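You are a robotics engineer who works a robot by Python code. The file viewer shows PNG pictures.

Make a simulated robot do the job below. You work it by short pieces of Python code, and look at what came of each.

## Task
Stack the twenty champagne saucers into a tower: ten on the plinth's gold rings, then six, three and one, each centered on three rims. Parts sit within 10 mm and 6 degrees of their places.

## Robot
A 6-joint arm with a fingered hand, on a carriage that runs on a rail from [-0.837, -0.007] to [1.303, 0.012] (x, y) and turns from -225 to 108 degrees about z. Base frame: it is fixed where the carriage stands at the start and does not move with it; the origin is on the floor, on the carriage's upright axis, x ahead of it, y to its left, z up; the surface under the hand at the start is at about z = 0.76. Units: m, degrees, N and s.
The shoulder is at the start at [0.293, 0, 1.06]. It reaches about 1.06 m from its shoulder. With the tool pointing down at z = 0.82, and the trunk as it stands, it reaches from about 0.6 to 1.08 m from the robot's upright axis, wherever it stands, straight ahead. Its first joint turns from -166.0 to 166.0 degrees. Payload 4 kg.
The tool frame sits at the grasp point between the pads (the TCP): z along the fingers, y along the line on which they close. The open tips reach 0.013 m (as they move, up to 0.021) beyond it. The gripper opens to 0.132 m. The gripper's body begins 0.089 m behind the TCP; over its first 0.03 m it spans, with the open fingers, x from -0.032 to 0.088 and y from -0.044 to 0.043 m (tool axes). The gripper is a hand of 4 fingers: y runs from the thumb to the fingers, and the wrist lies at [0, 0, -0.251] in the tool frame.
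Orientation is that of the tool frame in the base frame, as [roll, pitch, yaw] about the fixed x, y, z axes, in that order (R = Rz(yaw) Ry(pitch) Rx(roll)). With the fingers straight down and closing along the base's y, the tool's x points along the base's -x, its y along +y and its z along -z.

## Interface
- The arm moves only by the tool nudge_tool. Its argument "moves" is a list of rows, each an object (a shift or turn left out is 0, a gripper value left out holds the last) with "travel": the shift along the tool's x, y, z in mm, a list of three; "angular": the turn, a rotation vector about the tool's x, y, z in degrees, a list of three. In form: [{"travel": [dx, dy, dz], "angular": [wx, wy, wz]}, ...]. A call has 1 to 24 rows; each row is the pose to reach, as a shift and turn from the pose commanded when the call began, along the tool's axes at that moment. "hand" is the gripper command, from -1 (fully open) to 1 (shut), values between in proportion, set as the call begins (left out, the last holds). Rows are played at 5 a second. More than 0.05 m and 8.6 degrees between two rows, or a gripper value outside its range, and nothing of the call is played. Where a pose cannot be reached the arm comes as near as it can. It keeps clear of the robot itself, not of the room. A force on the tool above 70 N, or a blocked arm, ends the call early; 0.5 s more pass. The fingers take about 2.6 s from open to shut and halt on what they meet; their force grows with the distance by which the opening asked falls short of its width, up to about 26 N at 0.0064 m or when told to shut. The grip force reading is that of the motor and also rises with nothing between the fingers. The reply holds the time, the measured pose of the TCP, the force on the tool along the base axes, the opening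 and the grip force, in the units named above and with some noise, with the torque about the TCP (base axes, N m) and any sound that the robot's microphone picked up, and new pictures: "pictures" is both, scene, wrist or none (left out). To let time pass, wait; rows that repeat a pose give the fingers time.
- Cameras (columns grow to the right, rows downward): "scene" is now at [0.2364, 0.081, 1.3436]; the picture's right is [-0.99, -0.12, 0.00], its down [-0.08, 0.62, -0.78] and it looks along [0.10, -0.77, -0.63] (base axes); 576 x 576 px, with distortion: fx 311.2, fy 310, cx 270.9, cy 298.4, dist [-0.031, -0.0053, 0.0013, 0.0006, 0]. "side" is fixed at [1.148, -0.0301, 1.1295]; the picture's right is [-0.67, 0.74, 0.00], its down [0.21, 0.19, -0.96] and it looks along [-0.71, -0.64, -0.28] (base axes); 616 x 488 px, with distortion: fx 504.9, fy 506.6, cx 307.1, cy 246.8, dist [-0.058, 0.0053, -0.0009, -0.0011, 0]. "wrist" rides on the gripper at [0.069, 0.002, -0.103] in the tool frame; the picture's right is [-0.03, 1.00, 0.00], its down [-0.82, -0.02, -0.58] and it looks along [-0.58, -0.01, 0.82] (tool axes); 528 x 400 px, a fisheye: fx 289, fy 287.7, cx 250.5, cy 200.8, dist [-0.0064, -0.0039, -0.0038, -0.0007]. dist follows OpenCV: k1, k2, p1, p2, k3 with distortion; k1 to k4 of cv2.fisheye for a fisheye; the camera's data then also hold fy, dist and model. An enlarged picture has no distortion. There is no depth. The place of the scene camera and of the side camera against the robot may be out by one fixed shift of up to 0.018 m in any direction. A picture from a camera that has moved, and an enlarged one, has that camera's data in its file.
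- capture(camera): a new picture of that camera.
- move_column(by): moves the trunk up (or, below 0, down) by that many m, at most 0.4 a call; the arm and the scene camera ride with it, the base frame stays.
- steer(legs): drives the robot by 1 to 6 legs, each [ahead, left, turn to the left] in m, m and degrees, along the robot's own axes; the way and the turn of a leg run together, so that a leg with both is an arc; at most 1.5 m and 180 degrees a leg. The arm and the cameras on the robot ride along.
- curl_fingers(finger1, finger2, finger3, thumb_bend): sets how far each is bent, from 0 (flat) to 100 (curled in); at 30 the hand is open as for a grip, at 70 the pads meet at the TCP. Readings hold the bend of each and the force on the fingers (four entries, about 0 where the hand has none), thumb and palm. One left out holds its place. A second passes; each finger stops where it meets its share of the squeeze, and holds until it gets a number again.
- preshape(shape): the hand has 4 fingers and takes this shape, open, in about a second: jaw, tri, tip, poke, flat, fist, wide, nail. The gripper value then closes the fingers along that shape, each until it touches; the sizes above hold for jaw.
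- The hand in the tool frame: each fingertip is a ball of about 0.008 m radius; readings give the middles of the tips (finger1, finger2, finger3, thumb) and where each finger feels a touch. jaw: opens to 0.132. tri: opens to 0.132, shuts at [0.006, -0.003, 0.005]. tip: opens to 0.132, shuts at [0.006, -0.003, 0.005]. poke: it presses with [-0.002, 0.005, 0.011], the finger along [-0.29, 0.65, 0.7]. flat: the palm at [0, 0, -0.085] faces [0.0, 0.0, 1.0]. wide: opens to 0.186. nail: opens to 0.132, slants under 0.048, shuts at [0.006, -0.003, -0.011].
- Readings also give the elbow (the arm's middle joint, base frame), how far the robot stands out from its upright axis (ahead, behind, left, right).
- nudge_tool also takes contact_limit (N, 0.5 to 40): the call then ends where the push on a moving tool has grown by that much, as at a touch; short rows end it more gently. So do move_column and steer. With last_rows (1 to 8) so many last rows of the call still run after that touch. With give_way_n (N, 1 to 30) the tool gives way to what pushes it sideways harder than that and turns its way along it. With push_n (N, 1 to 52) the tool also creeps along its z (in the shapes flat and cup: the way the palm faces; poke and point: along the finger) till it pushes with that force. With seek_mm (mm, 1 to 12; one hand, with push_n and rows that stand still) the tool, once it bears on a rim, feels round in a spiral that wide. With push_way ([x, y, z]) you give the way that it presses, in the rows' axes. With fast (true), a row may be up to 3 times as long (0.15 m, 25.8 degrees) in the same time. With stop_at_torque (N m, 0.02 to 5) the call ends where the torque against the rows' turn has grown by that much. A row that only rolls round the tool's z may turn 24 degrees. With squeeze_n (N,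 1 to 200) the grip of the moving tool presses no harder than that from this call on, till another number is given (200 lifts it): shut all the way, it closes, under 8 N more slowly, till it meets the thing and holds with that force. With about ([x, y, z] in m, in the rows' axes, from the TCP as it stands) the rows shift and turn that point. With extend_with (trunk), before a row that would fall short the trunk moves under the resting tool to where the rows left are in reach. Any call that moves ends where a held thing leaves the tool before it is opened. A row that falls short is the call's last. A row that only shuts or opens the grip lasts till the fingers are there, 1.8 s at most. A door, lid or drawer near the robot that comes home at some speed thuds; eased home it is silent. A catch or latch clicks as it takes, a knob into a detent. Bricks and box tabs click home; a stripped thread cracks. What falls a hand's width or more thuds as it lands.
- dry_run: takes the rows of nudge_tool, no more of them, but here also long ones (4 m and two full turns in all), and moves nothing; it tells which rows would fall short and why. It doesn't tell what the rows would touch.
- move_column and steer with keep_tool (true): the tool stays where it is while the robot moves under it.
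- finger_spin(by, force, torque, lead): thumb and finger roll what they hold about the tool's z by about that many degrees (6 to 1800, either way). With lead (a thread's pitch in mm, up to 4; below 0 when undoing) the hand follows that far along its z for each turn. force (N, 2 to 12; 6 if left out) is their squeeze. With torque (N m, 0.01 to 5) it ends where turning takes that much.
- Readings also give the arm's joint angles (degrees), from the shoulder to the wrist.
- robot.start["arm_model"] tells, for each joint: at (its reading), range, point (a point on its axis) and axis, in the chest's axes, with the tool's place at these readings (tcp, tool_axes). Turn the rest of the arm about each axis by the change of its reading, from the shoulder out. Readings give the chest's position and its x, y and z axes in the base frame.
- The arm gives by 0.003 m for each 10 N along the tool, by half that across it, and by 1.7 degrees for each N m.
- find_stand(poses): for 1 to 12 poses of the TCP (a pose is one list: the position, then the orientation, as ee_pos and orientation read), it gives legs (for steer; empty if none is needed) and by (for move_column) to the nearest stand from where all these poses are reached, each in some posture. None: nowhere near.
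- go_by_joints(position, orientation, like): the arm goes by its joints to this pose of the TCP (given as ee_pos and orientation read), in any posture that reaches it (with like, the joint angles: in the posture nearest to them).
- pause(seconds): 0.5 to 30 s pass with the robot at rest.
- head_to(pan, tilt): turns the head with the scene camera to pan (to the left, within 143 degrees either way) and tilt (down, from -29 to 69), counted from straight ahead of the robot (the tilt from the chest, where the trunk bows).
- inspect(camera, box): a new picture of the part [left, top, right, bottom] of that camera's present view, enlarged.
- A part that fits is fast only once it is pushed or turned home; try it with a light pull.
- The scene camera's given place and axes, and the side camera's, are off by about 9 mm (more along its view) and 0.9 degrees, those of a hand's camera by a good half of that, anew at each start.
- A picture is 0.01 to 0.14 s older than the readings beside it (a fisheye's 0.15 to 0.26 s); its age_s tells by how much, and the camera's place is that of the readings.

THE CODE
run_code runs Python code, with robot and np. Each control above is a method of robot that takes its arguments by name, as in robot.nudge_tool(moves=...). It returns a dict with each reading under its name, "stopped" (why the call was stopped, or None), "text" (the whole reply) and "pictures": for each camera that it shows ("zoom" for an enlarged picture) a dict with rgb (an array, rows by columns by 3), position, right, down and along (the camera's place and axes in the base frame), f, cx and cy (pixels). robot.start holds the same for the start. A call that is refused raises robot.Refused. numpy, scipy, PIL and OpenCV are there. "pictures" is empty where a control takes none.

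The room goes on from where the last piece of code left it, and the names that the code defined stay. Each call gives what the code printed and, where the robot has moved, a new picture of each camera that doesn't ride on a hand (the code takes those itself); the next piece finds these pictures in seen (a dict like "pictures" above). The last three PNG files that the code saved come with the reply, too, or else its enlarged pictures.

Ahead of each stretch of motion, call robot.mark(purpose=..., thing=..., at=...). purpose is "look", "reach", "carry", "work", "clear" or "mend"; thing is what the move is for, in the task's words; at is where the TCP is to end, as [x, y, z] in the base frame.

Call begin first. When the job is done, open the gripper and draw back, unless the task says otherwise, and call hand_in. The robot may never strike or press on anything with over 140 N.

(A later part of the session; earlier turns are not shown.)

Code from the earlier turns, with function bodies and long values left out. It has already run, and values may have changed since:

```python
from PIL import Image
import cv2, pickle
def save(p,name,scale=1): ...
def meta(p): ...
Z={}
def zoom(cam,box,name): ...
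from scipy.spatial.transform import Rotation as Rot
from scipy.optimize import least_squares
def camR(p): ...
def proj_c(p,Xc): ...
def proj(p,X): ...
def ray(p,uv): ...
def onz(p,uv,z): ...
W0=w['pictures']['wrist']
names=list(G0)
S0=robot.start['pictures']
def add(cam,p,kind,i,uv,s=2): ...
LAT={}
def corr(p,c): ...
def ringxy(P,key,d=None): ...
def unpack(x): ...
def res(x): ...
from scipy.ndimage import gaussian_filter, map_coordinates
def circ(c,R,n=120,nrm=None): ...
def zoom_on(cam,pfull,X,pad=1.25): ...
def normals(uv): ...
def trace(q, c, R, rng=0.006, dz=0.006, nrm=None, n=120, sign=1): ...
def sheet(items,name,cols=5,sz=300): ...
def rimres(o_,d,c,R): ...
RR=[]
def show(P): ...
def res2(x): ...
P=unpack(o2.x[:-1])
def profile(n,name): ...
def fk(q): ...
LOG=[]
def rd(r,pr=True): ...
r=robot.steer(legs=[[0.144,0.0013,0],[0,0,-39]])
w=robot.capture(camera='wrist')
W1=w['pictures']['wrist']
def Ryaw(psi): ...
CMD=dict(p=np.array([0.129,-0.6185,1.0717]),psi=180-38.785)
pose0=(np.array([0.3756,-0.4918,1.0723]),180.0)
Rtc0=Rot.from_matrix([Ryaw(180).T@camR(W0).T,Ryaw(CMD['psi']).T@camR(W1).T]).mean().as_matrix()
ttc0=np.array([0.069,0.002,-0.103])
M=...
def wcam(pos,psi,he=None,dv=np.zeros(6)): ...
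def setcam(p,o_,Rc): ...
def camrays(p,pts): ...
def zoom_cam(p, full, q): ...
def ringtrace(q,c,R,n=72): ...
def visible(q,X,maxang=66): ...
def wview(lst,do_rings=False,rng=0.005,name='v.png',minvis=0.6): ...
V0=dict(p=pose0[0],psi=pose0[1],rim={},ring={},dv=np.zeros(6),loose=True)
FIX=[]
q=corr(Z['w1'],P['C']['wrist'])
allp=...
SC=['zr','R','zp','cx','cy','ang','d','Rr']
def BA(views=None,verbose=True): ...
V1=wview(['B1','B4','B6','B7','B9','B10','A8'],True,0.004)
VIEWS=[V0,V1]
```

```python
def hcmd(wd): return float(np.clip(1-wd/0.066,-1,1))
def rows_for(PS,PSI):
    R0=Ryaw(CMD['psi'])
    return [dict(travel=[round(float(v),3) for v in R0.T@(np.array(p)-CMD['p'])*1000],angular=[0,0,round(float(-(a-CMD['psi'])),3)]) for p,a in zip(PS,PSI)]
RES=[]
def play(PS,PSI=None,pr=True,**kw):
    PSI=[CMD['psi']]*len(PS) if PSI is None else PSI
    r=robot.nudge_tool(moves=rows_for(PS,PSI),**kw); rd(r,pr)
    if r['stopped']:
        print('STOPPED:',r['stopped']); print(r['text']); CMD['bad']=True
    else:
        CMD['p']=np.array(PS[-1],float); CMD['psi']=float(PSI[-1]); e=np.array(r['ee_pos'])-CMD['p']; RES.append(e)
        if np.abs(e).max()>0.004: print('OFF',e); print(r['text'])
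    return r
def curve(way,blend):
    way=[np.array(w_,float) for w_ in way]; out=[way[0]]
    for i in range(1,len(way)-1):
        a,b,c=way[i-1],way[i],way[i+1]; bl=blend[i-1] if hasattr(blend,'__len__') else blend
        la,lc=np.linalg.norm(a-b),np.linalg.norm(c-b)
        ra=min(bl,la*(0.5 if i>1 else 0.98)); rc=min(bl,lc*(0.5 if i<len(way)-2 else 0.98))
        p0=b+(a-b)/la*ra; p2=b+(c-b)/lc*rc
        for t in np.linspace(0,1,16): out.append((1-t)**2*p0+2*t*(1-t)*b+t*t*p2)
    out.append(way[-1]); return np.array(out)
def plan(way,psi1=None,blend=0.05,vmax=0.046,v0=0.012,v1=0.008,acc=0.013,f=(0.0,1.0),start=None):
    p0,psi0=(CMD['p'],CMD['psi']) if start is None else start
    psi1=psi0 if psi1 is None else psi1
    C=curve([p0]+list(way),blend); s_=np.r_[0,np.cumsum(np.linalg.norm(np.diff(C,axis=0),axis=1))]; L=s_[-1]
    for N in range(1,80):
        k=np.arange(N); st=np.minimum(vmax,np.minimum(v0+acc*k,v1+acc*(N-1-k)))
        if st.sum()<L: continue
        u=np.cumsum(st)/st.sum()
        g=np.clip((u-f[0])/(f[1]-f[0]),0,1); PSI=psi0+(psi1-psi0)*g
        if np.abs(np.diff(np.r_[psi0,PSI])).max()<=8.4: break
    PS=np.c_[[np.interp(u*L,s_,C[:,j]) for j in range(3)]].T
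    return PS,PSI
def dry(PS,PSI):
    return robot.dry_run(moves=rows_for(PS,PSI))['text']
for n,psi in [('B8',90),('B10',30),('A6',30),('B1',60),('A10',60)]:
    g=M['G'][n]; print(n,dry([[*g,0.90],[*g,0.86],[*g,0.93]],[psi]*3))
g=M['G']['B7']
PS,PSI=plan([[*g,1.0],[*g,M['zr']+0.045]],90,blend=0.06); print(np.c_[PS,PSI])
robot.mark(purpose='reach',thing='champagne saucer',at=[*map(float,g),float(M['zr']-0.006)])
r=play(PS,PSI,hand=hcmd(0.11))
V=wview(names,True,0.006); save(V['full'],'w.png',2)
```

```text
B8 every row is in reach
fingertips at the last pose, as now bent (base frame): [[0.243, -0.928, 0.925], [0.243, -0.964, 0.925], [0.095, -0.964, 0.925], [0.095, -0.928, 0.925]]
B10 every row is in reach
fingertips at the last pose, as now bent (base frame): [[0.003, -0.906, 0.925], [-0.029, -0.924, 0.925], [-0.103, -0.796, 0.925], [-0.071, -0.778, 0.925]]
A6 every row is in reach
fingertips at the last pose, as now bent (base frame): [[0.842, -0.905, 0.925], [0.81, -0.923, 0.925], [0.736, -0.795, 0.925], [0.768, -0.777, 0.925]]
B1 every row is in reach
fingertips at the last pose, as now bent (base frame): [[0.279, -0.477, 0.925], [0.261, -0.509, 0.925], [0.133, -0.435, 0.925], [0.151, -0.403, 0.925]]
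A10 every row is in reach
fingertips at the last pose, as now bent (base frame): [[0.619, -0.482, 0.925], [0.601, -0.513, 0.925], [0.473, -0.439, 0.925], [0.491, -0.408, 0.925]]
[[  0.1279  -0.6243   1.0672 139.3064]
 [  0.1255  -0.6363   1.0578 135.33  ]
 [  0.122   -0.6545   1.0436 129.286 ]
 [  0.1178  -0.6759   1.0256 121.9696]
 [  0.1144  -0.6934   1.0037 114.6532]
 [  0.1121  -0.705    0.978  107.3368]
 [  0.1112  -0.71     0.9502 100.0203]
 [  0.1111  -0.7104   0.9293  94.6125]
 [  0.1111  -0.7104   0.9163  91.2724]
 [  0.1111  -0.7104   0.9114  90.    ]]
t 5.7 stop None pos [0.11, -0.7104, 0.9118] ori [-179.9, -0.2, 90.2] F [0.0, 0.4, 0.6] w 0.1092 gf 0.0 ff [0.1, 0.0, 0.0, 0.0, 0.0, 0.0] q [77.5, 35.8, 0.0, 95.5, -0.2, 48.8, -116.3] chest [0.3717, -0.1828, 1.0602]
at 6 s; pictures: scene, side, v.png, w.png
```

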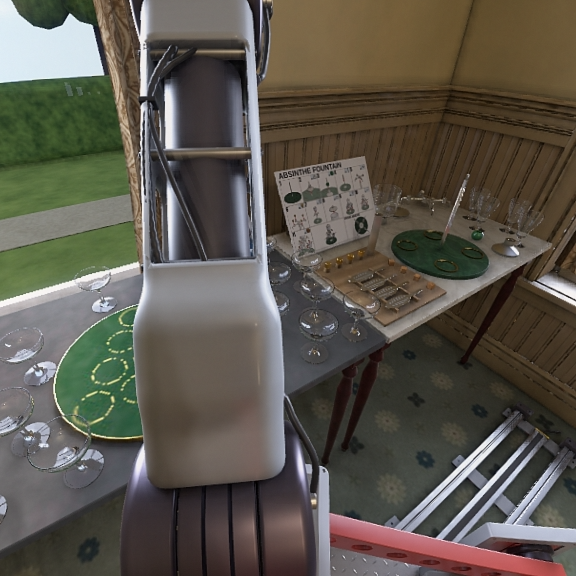

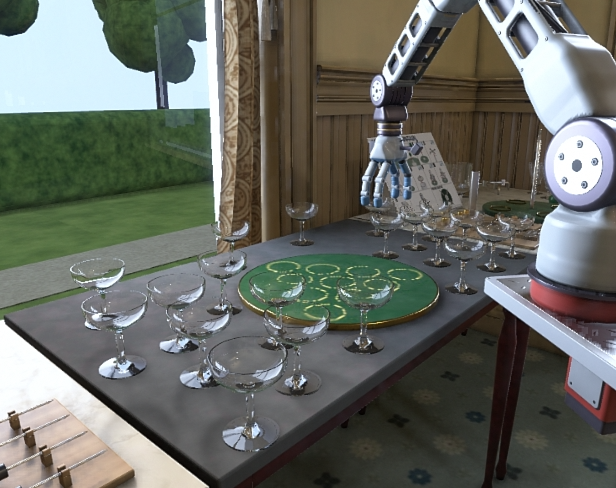

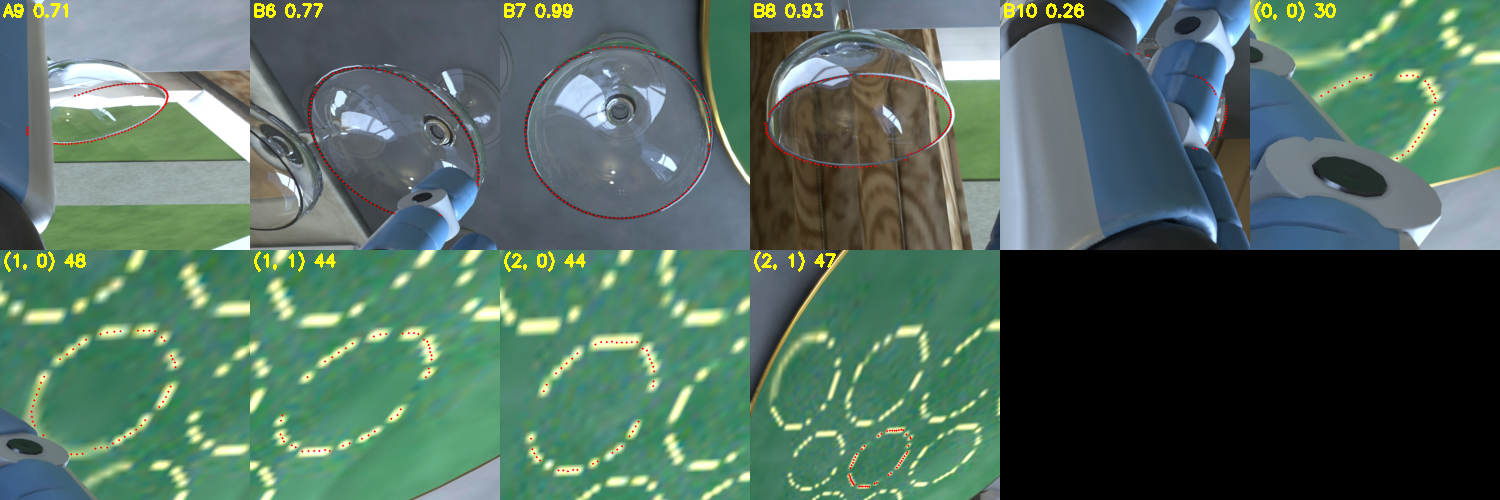

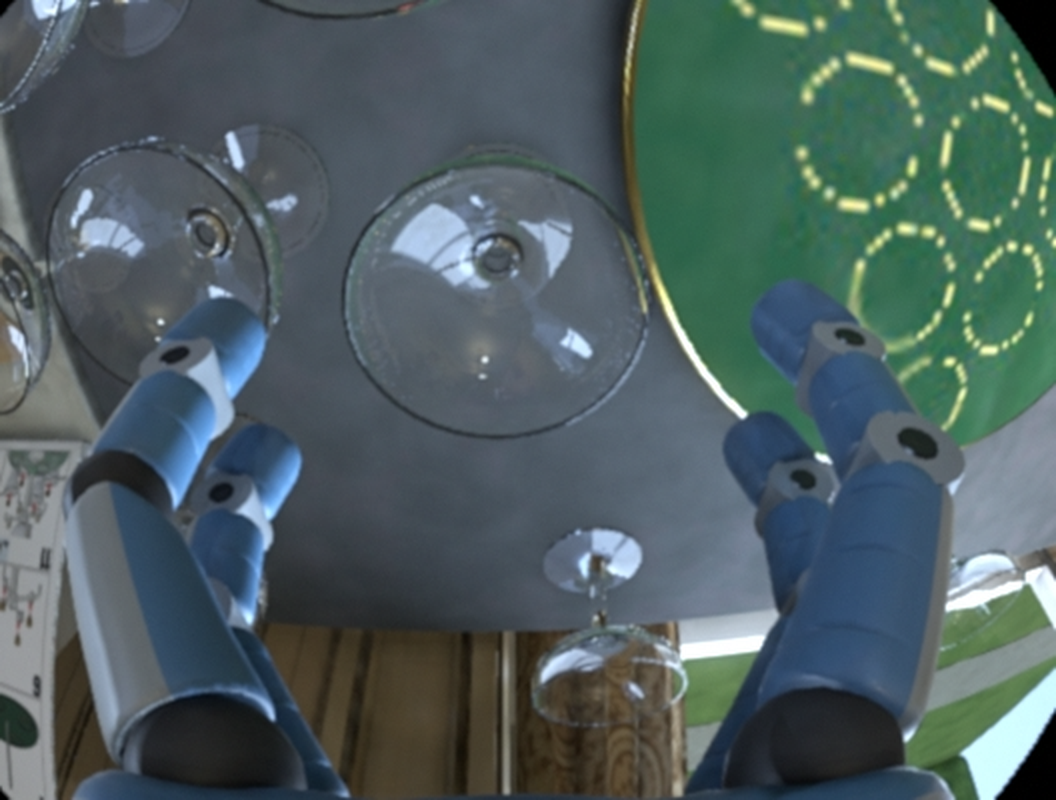

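```python
for n in ('A9','B8'): V['rim'].pop(n,None)
VIEWS.append(V); BA()
def tips_world(r=None):
    r=LOG[-1] if r is None else r
    return CMD['p']+np.array(r['fingertips'])@Ryaw(CMD['psi']).T
def sidezoom(X,pad=1.3,marks=None,name='sz.png',sc=2):
    qs=corr(S0['side'],M['side']); p=zoom_on('side',qs,X,pad); q=corr(p,M['side'])
    im=cv2.resize(p['rgb'],None,fx=sc,fy=sc,interpolation=cv2.INTER_CUBIC)
    if marks is not None:
        for u in proj(q,marks): cv2.circle(im,(int((u[0]+.5)*sc),int((u[1]+.5)*sc)),2,(255,0,0),-1)
    Image.fromarray(im).save(name); return p
T=tips_world(); print(T)
sidezoom(np.r_[T,circ([*M['G']['B7'],M['zr']],0.045),T+[0,0,0.04]],1.2,np.r_[T,T-[0,0,0.008],circ([*M['G']['B7'],M['zr']],M['R'],24)])
q=setcam(V['full'],*wcam(CMD['p'],CMD['psi'],dv=V['dv'])); im=cv2.resize(V['full']['rgb'],None,fx=2,fy=2,interpolation=cv2.INTER_CUBIC)
for t in T:
    u=proj(q,t)[0]; rr=0.008/np.linalg.norm(t-q['position'])*289*2
    cv2.circle(im,(int(u[0]*2+1),int(u[1]*2+1)),int(rr),(255,0,0),1)
Image.fromarray(im).save('w.png')
```

```text
cost 130 3088
he [ 0.0059 -0.0005  0.0006  0.0018  0.009   0.0022] sd [0.0009 0.0008 0.0037 0.0014 0.0017 0.0038]
side [ 0.0013 -0.0006  0.0089 -0.0046  0.0043  0.0057] scene [ 0.0138 -0.0056 -0.0026  0.0036  0.0118  0.0001]
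{'zr': (0.8662, 0.0038), 'R': (0.0438, 0.0002), 'zp': (0.7738, 0.004), 'cx': (0.3688, 0.0015), 'cy': (-0.6545, 0.0014), 'ang': (0.0141, 0.0038), 'd': (0.0912, 0.0004), 'Rr': (0.0357, 0.0002)}
{'A1': (0.8174, -0.4227), 'A2': (0.6994, -0.4591), 'A3': (0.7764, -0.5692), 'A4': (0.8443, -0.6783), 'A5': (0.7402, -0.6793), 'A6': (0.7858, -0.8511), 'A7': (0.626, -0.5707), 'A8': (0.6036, -0.7377), 'A9': (0.4322, -0.9216), 'A10': (0.5438, -0.46), 'B1': (0.2043, -0.4549), 'B2': (0.0269, -0.4648), 'B3': (-0.1074, -0.4674), 'B4': (0.0795, -0.579), 'B5': (-0.0559, -0.5746), 'B6': (-0.0008, -0.6897), 'B7': (0.1085, -0.7081), 'B8': (0.1659, -0.9449), 'B9': (-0.1135, -0.6956), 'B10': (-0.053, -0.8486)}
[[ 0.001   0.0005 -0.0005  0.      0.0002 -0.0001]
 [-0.0004 -0.0001 -0.0002 -0.0008 -0.002  -0.002 ]
 [ 0.0001 -0.      0.0003  0.0036  0.0005  0.0019]]
[[ 0.174  -0.6922  0.9057]
 [ 0.1742 -0.7286  0.9062]
 [ 0.0481 -0.7286  0.9057]
 [ 0.0481 -0.6921  0.9068]]
at 6 s; pictures: sz.png, w.png
```

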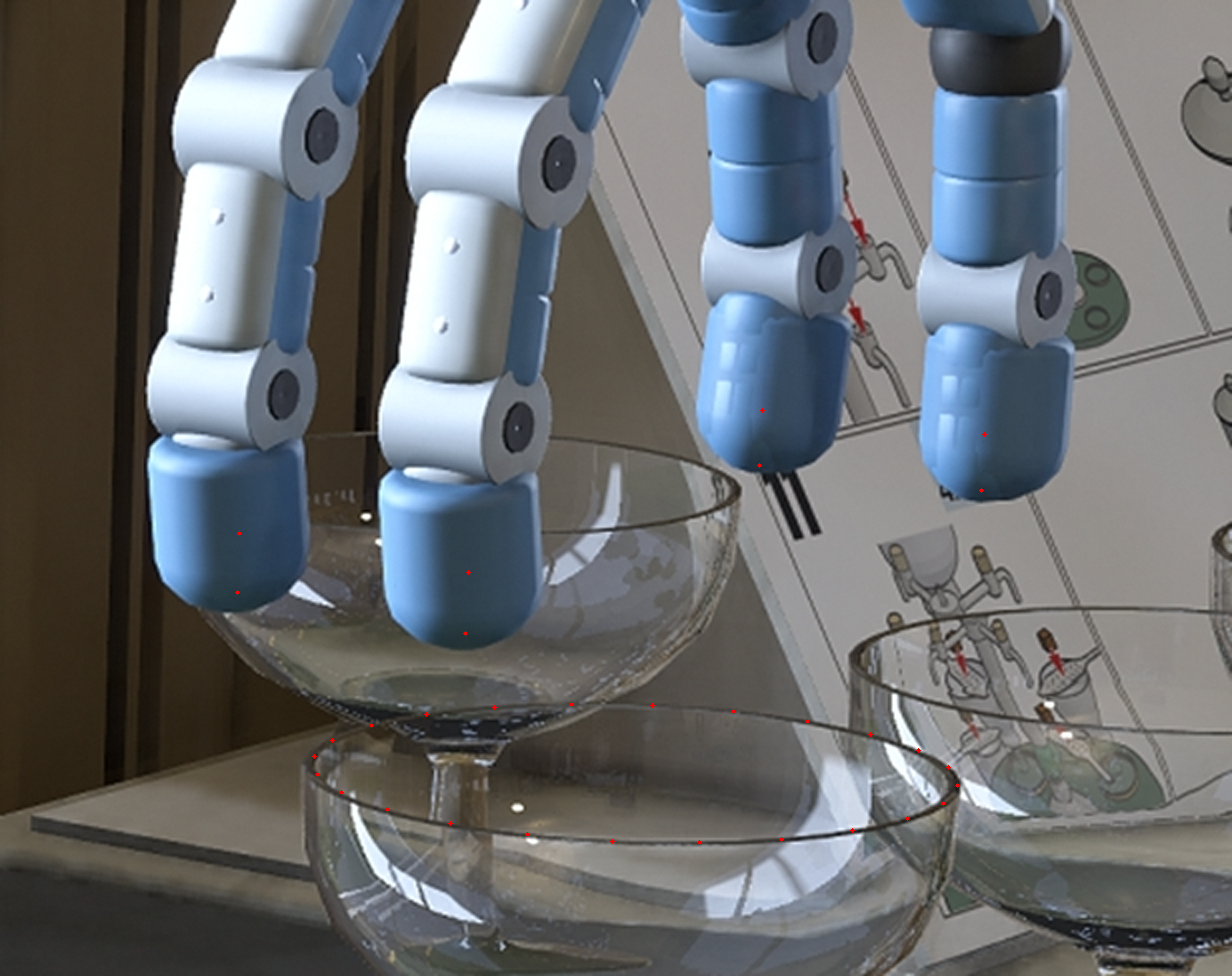

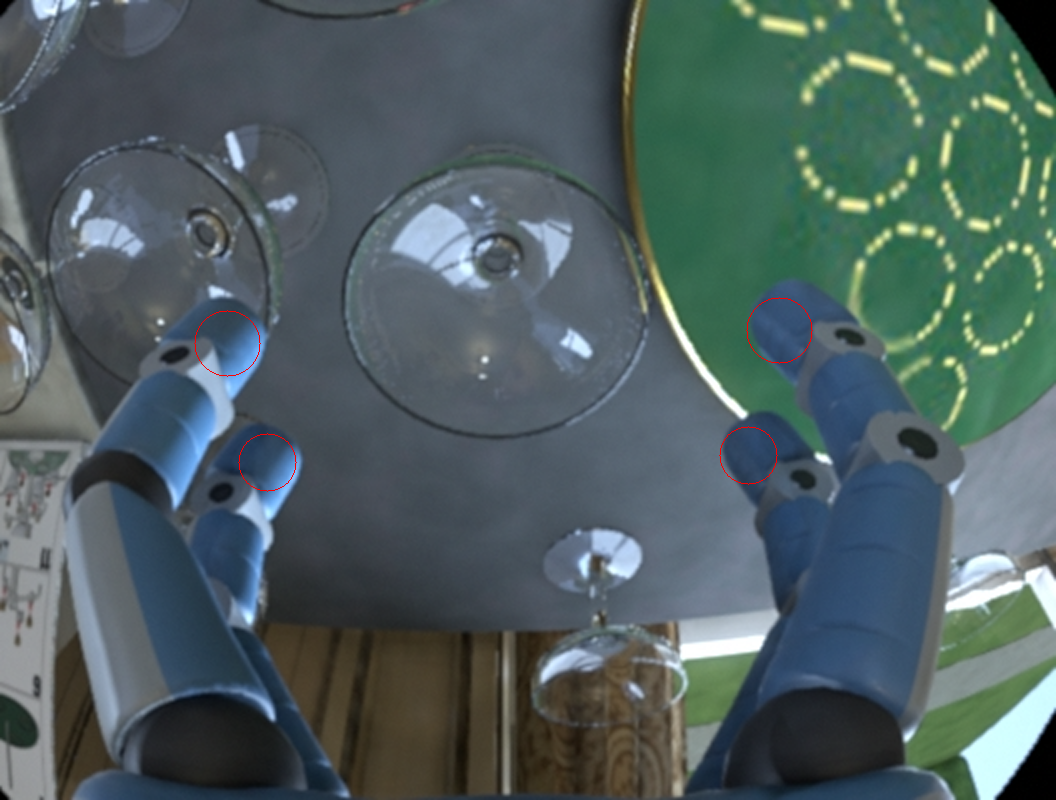

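```python
g=M['G']['B7']; ZG=0.8615
PS,PSI=plan([[*g,0.89],[*g,ZG]],blend=0.015,vmax=0.02,v0=0.01,v1=0.005,acc=0.006); print(PS)
r=play(PS,PSI)
def fitrim(d,o_,Rc,c0,free_z=True,R=None):
    R=M['R'] if R is None else R; D=d@Rc.T
    f=(lambda x:rimres(o_,D,x,R)/0.0003) if free_z else (lambda x:rimres(o_,D,np.r_[x,c0[2]],R)/0.0003)
    o=least_squares(f,np.array(c0 if free_z else c0[:2],float),loss='soft_l1',x_scale=0.001)
    return (o.x if free_z else np.r_[o.x,c0[2]]),np.median(np.abs(o.fun))*0.3
V=wview(['B7','B6'],True,0.004); save(V['full'],'w.png',2)
o_,Rc=wcam(CMD['p'],CMD['psi']); print(fitrim(V['rim']['B7'],o_,Rc,[*g,M['zr']]),g)
T=tips_world()
sidezoom(np.r_[T,circ([*g,M['zr']-0.04],0.045),T+[0,0,0.03]],1.2,np.r_[T,T-[0,0,0.008],circ([*g,M['zr']],M['R'],24)]);
```

```text
[[ 0.1101 -0.7095  0.903 ]
 [ 0.1089 -0.7085  0.8895]
 [ 0.1085 -0.7081  0.8751]
 [ 0.1085 -0.7081  0.8657]
 [ 0.1085 -0.7081  0.8615]]
t 7.1 stop None pos [0.1081, -0.7093, 0.8708] ori [-177.1, -0.3, 89.7] F [3.8, 0.3, 21.9] w 0.1111 gf 0.1 ff [0.1, 0.1, 0.1, 0.0, 21.9, 0.0] q [76.7, 38.6, 0.0, 97.6, -4.0, 42.9, -112.4] chest [0.3718, -0.1824, 1.0602]
OFF [-0.0004 -0.0012  0.0093]
time_s: 7.1
ee_pos: [0.1081, -0.7093, 0.8708]
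orientation: [-177.1, -0.3, 89.7]
wrist_force: [3.8, 0.3, 21.9]
moment: [0.44, 1.41, -0.07]
grip_width: 0.1111
grip_force: 0.1
shape: jaw
bend: [37.0, 37.0, 37.0, 36.0]
finger forces: [0.1, 0.1, 0.1, 0.0, 21.9, 0.0]
fingertips: [[0.0182, 0.0629, 0.0057], [-0.0182, 0.0631, 0.0052], [-0.0182, -0.063, 0.0057], [0.0193, -0.0659, 0.0041]]
touch: [-, -, -, [0.0184, -0.0663, 0.0084]]
joint angles: [76.7, 38.6, 0.0, 97.6, -4.0, 42.9, -112.4]
elbow: [0.2463, -0.4505, 1.367]
joints allow a turn about the tool's z of: [290.0, -50.0]
trunk travel left (down, up): [-0.375, 0.253]
robot x, y, heading: [0.1434, -0.0012, -38.8]
stands out: [1.157, 1.019, 0.981, 0.868]
chest position: [0.3718, -0.1824, 1.0602]
chest axes: [[0.7792, -0.6268, 0.0002], [0.6268, 0.7792, -0.0004], [0.0001, 0.0004, 1.0]]
head pan, tilt: [-83.0, 38.7]
Traceback (most recent call last):
  File "code16", line 11, in <module>
    o_,Rc=wcam(CMD['p'],CMD['psi']); print(fitrim(V['rim']['B7'],o_,Rc,[*g,M['zr']]),g)
                                                  ~~~~~~~~^^^^^^
KeyError: 'B7'
at 7 s; pictures: scene, side, v.png, w.png
```

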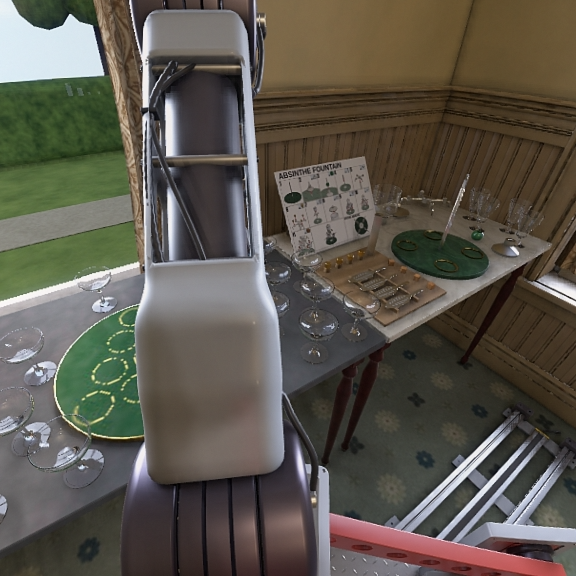

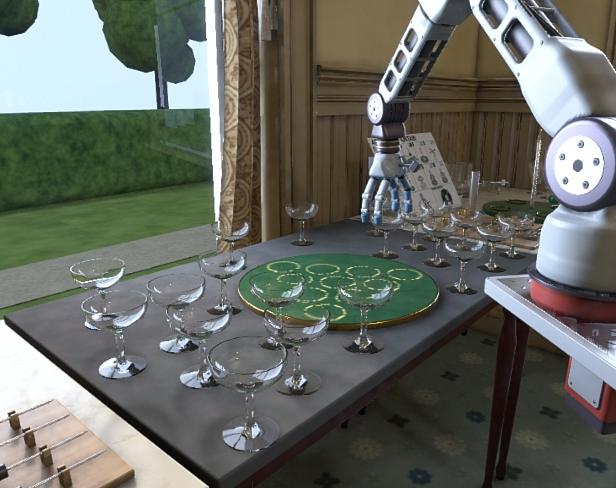

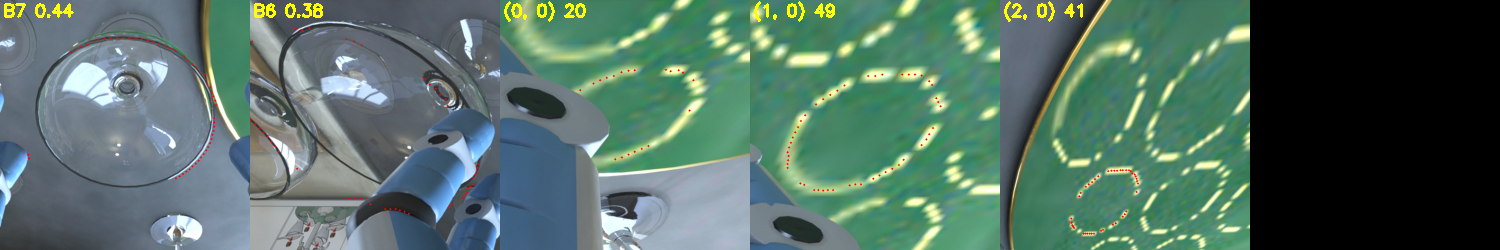

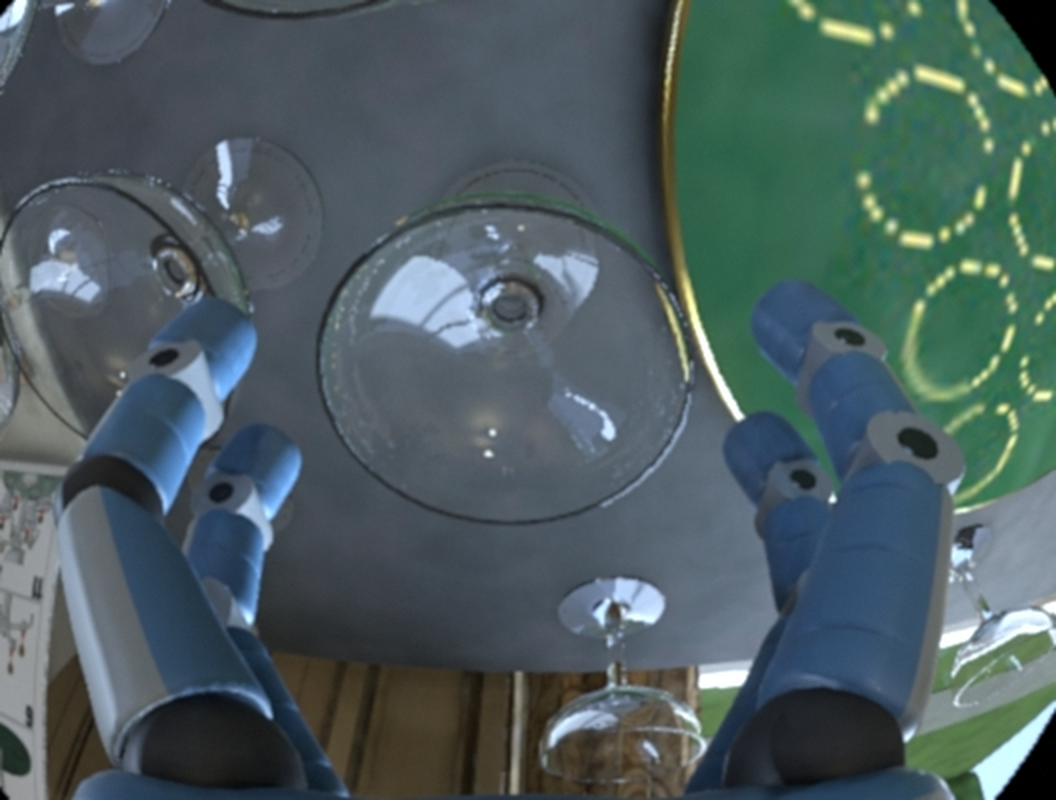

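```python
g6=M['G']['B6']
sidezoom(np.r_[circ([*g6,M['zr']+0.02],0.05),circ([*g6,0.76],0.05),circ([*g,0.76],0.05)],1.1,np.r_[circ([*g6,M['zr']],M['R'],24),circ([*g,M['zr']],M['R'],24),circ([*g6,0.762],0.034,24)]);
zoom('wrist',[0,60,180,260],'w2')
GN=list(M['G'])
for a in GN:
    print(a,[(b,round(float(np.linalg.norm(M['G'][a]-M['G'][b])),3)) for b in GN if b!=a and np.linalg.norm(M['G'][a]-M['G'][b])<0.15])
```

```text
w2 (528, 528, 3) {'position': array([ 0.1156, -0.6405,  0.9739]), 'right': array([ 0.9985, -0.0286, -0.0478]), 'down': array([ 0.004 , -0.8187,  0.5742]), 'along': array([-0.0555, -0.5736, -0.8173]), 'f': 463.7, 'cx': 644.1, 'cy': 378.2, 'age_s': 0.222}
A1 [('A2', 0.123)]
A2 [('A1', 0.123), ('A3', 0.134), ('A7', 0.134)]
A3 [('A2', 0.134), ('A4', 0.128), ('A5', 0.116)]
A4 [('A3', 0.128), ('A5', 0.104)]
A5 [('A3', 0.116), ('A4', 0.104), ('A8', 0.149)]
A6 []
A7 [('A2', 0.134), ('A10', 0.138)]
A8 [('A5', 0.149)]
A9 []
A10 [('A7', 0.138)]
B1 []
B2 [('B3', 0.134), ('B4', 0.126), ('B5', 0.137)]
B3 [('B2', 0.134), ('B5', 0.119)]
B4 [('B2', 0.126), ('B5', 0.135), ('B6', 0.137), ('B7', 0.132)]
B5 [('B2', 0.137), ('B3', 0.119), ('B4', 0.135), ('B6', 0.128), ('B9', 0.134)]
B6 [('B4', 0.137), ('B5', 0.128), ('B7', 0.111), ('B9', 0.113)]
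B7 [('B4', 0.132), ('B6', 0.111)]
B8 []
B9 [('B5', 0.134), ('B6', 0.113)]
B10 []
at 7 s; pictures: sz.png, w2.png
```

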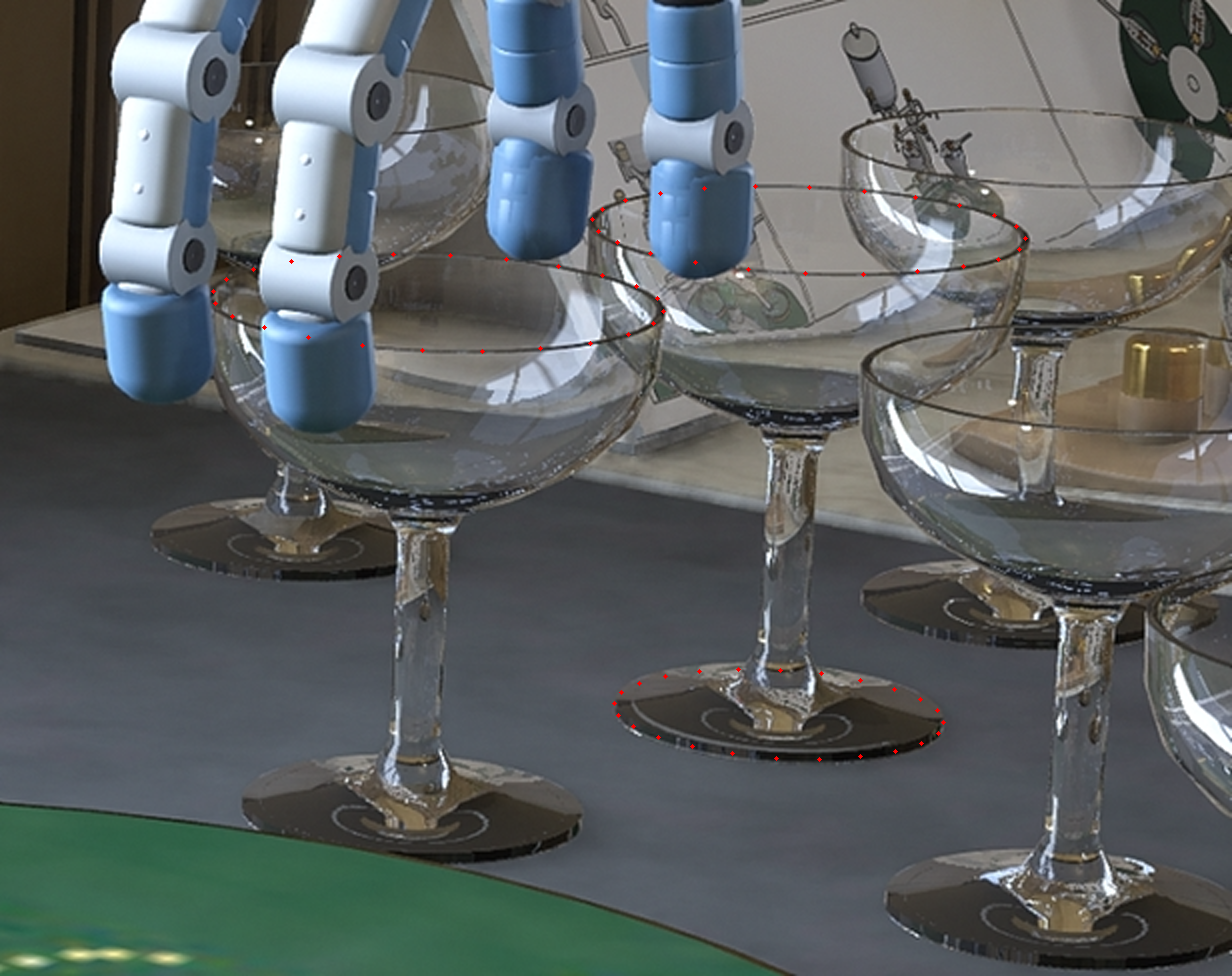

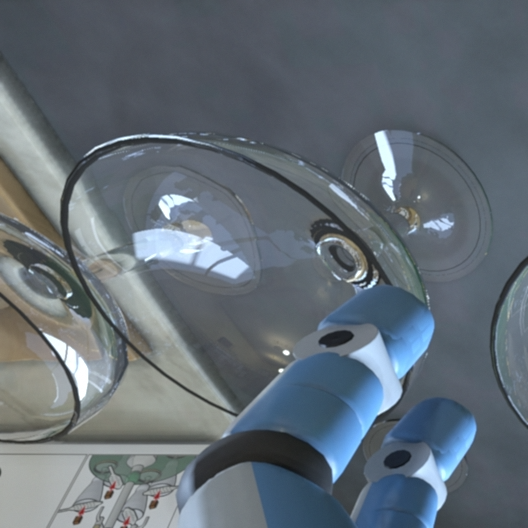

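```python
RO=0.0448
def fclear(c,psi,wd,others,ex=0.0):
    # least gap between the four pads (hand at c, opening wd) and the rims in others
    if len(others)==0: return 1.0
    Rt=Ryaw(psi)[:2,:2]; O=(np.array(others)[:,:2]-np.array(c)[:2])@Rt; best=1
    for sx in (-1,1):
        for sy in (-1,1):
            d=np.abs(O-[sx*0.018,sy*(wd/2+0.0085)])-[0.0105-0.005,0.0085-0.005]
            best=min(best,(np.linalg.norm(np.maximum(d,0),axis=1)-0.005-RO).min())
    return best
LEFT=list(names)
for psi in range(20,150,10): print(psi,[round(fclear(g,psi,wd,[M['G'][n] for n in LEFT if n!='B7'])*1000,1) for wd in (0.1,0.109)])
robot.mark(purpose='mend',thing='champagne saucer',at=[*map(float,g),0.89])
r=play([[*g,z] for z in (0.865,0.869,0.874,0.881,0.888,0.892)])
V=wview(['B7','B6'],True,0.004); save(V['full'],'w.png',2)
o_,Rc=wcam(CMD['p'],CMD['psi'])
for n in V['rim']: print(n,fitrim(V['rim'][n],o_,Rc,[*M['G'][n],M['zr']]),M['G'][n])
```

```text
20 [np.float64(19.4), np.float64(14.9)]
30 [np.float64(12.7), np.float64(12.1)]
40 [np.float64(3.5), np.float64(1.8)]
50 [np.float64(-3.0), np.float64(-6.1)]
60 [np.float64(-5.3), np.float64(-9.5)]
70 [np.float64(-2.8), np.float64(-7.3)]
80 [np.float64(0.4), np.float64(-4.0)]
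90 [np.float64(-2.5), np.float64(-7.0)]
100 [np.float64(-5.3), np.float64(-9.5)]
110 [np.float64(-3.4), np.float64(-6.6)]
120 [np.float64(2.8), np.float64(0.9)]
130 [np.float64(11.8), np.float64(11.3)]
140 [np.float64(22.2), np.float64(22.3)]
t 8.7 stop None pos [0.1091, -0.7075, 0.8916] ori [-180.0, 0.0, 90.0] F [-0.4, -0.3, -0.2] w 0.1098 gf 0.1 ff [0.0, 0.0, 0.0, 0.0, 0.1, 0.0] q [77.9, 37.1, 0.0, 96.5, -0.2, 46.3, -116.6] chest [0.3717, -0.1828, 1.0601]
B7 (array([ 0.1084, -0.7088,  0.8697]), np.float64(0.10254189375377545)) [ 0.1085 -0.7081]
B6 (array([-0.0019, -0.6904,  0.8693]), np.float64(0.10047706264666151)) [-0.0008 -0.6897]
at 9 s; pictures: scene, side, v.png, w.png
```

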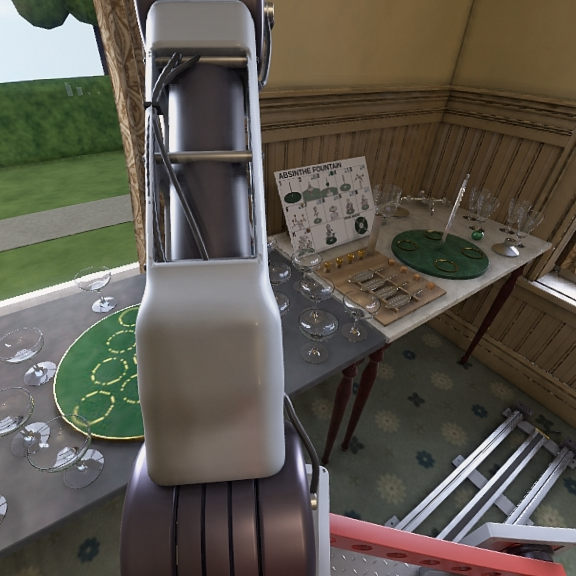

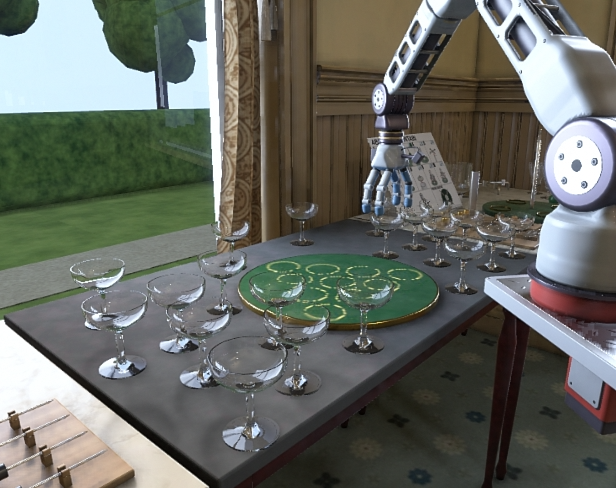

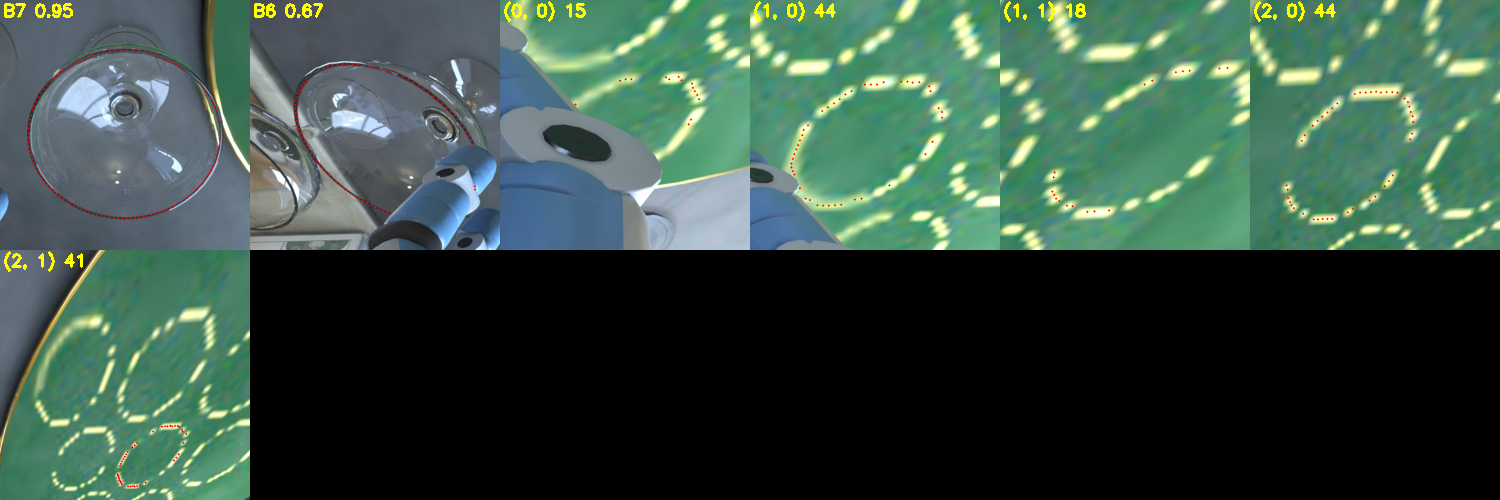

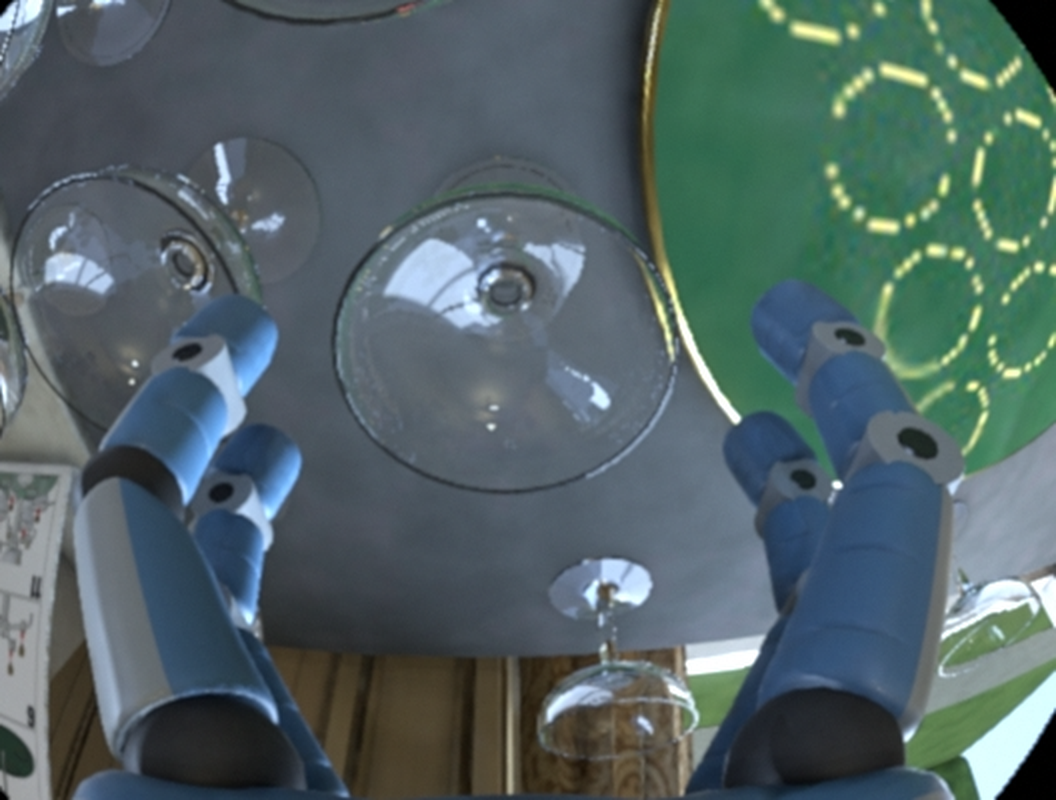

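```python
import time
for k in range(2):
    V=wview(['B7'],False,0.004,name=None)
    print(V['full']['age_s'],V['full']['position'],fitrim(V['rim']['B7'],o_,Rc,[*g,M['zr']]))
    time.sleep(0.5)
print(robot.capture(camera='wrist')['taken'])
print(LOG[-1]['fingertips'])
save(V['full'],'w.png',2)
```

```text
0.233 [ 0.1109 -0.6386  0.9944] (array([ 0.1084, -0.7088,  0.8697]), np.float64(0.09424377789657336))
0.233 [ 0.1109 -0.6386  0.9944] (array([ 0.1084, -0.7088,  0.8697]), np.float64(0.07387883797925672))

[[0.0182, 0.0629, 0.0057], [-0.0182, 0.0631, 0.0052], [-0.0182, -0.063, 0.0057], [0.0176, -0.0635, 0.0061]]
at 9 s; pictures: w.png
```

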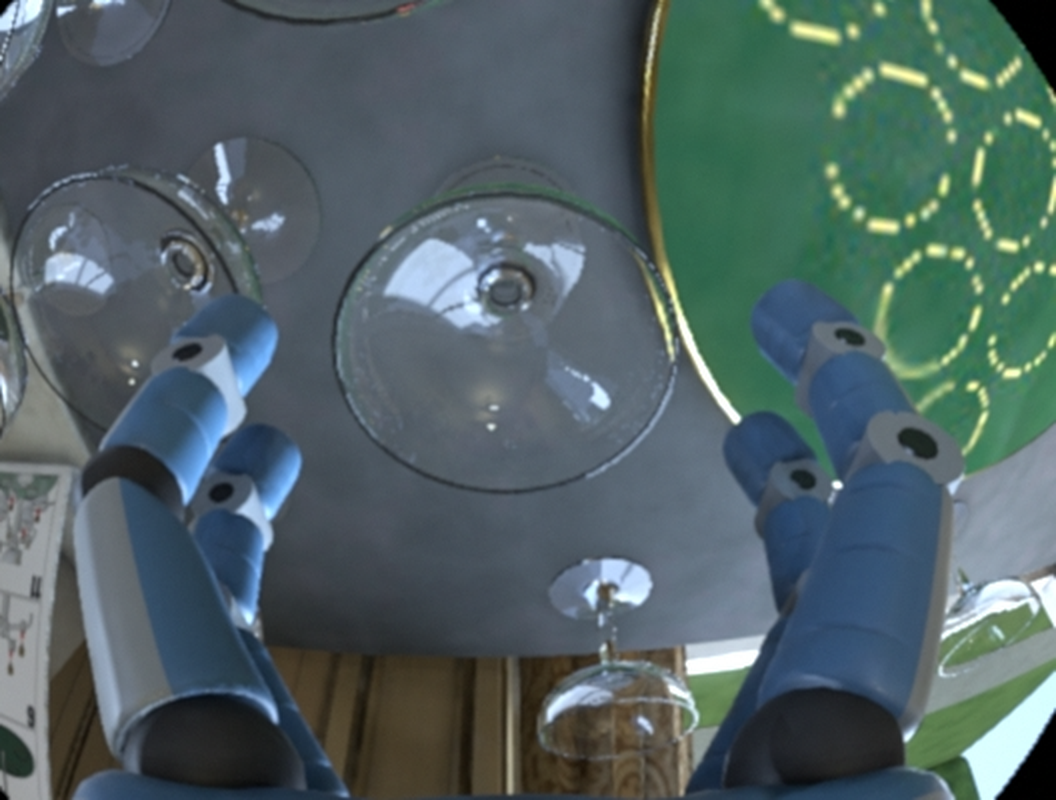

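```python
robot.mark(purpose='reach',thing='champagne saucer',at=[*map(float,g),ZG])
PS=[[*g,z] for z in (0.892,0.892,0.892,0.892,0.888,0.879,0.870,0.8645,0.862,ZG)]
PSI=[78,57,36,22,20,20,20,20,20,20]
r=play(PS,PSI,hand=hcmd(0.102))
V=wview(['B7','B6','B9','B10','B5'],False,0.004); save(V['full'],'w.png',2)
o_,Rc=wcam(CMD['p'],CMD['psi'])
for n in V['rim']: print(n,fitrim(V['rim'][n],o_,Rc,[*M['G'][n],M['zr']]),M['G'][n])
T=tips_world()
sidezoom(np.r_[T,circ([*g,M['zr']-0.04],0.045),T+[0,0,0.03]],1.2,np.r_[T,T-[0,0,0.008],circ([*g,M['zr']],M['R'],24)]);
```

```text
t 10.8 stop None pos [0.1079, -0.7082, 0.8605] ori [-179.8, 0.2, 20.3] F [0.3, -0.4, 0.0] w 0.1003 gf 0.1 ff [0.0, 0.0, 0.0, 0.0, 0.0, 0.1] q [77.9, 39.8, 0.0, 97.1, -0.2, 43.2, -46.8] chest [0.3717, -0.1828, 1.0601]
B7 (array([ 0.1091, -0.7107,  0.8639]), np.float64(0.06956277631144023)) [ 0.1085 -0.7081]
B6 (array([-0.0016, -0.6918,  0.8634]), np.float64(0.08858886531311734)) [-0.0008 -0.6897]
B9 (array([-0.1113, -0.6964,  0.8642]), np.float64(0.05694313396832121)) [-0.1135 -0.6956]
B10 (array([-0.0506, -0.8487,  0.8651]), np.float64(0.13619855475670997)) [-0.053  -0.8486]
at 11 s; pictures: scene, side, v.png, w.png, sz.png
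```

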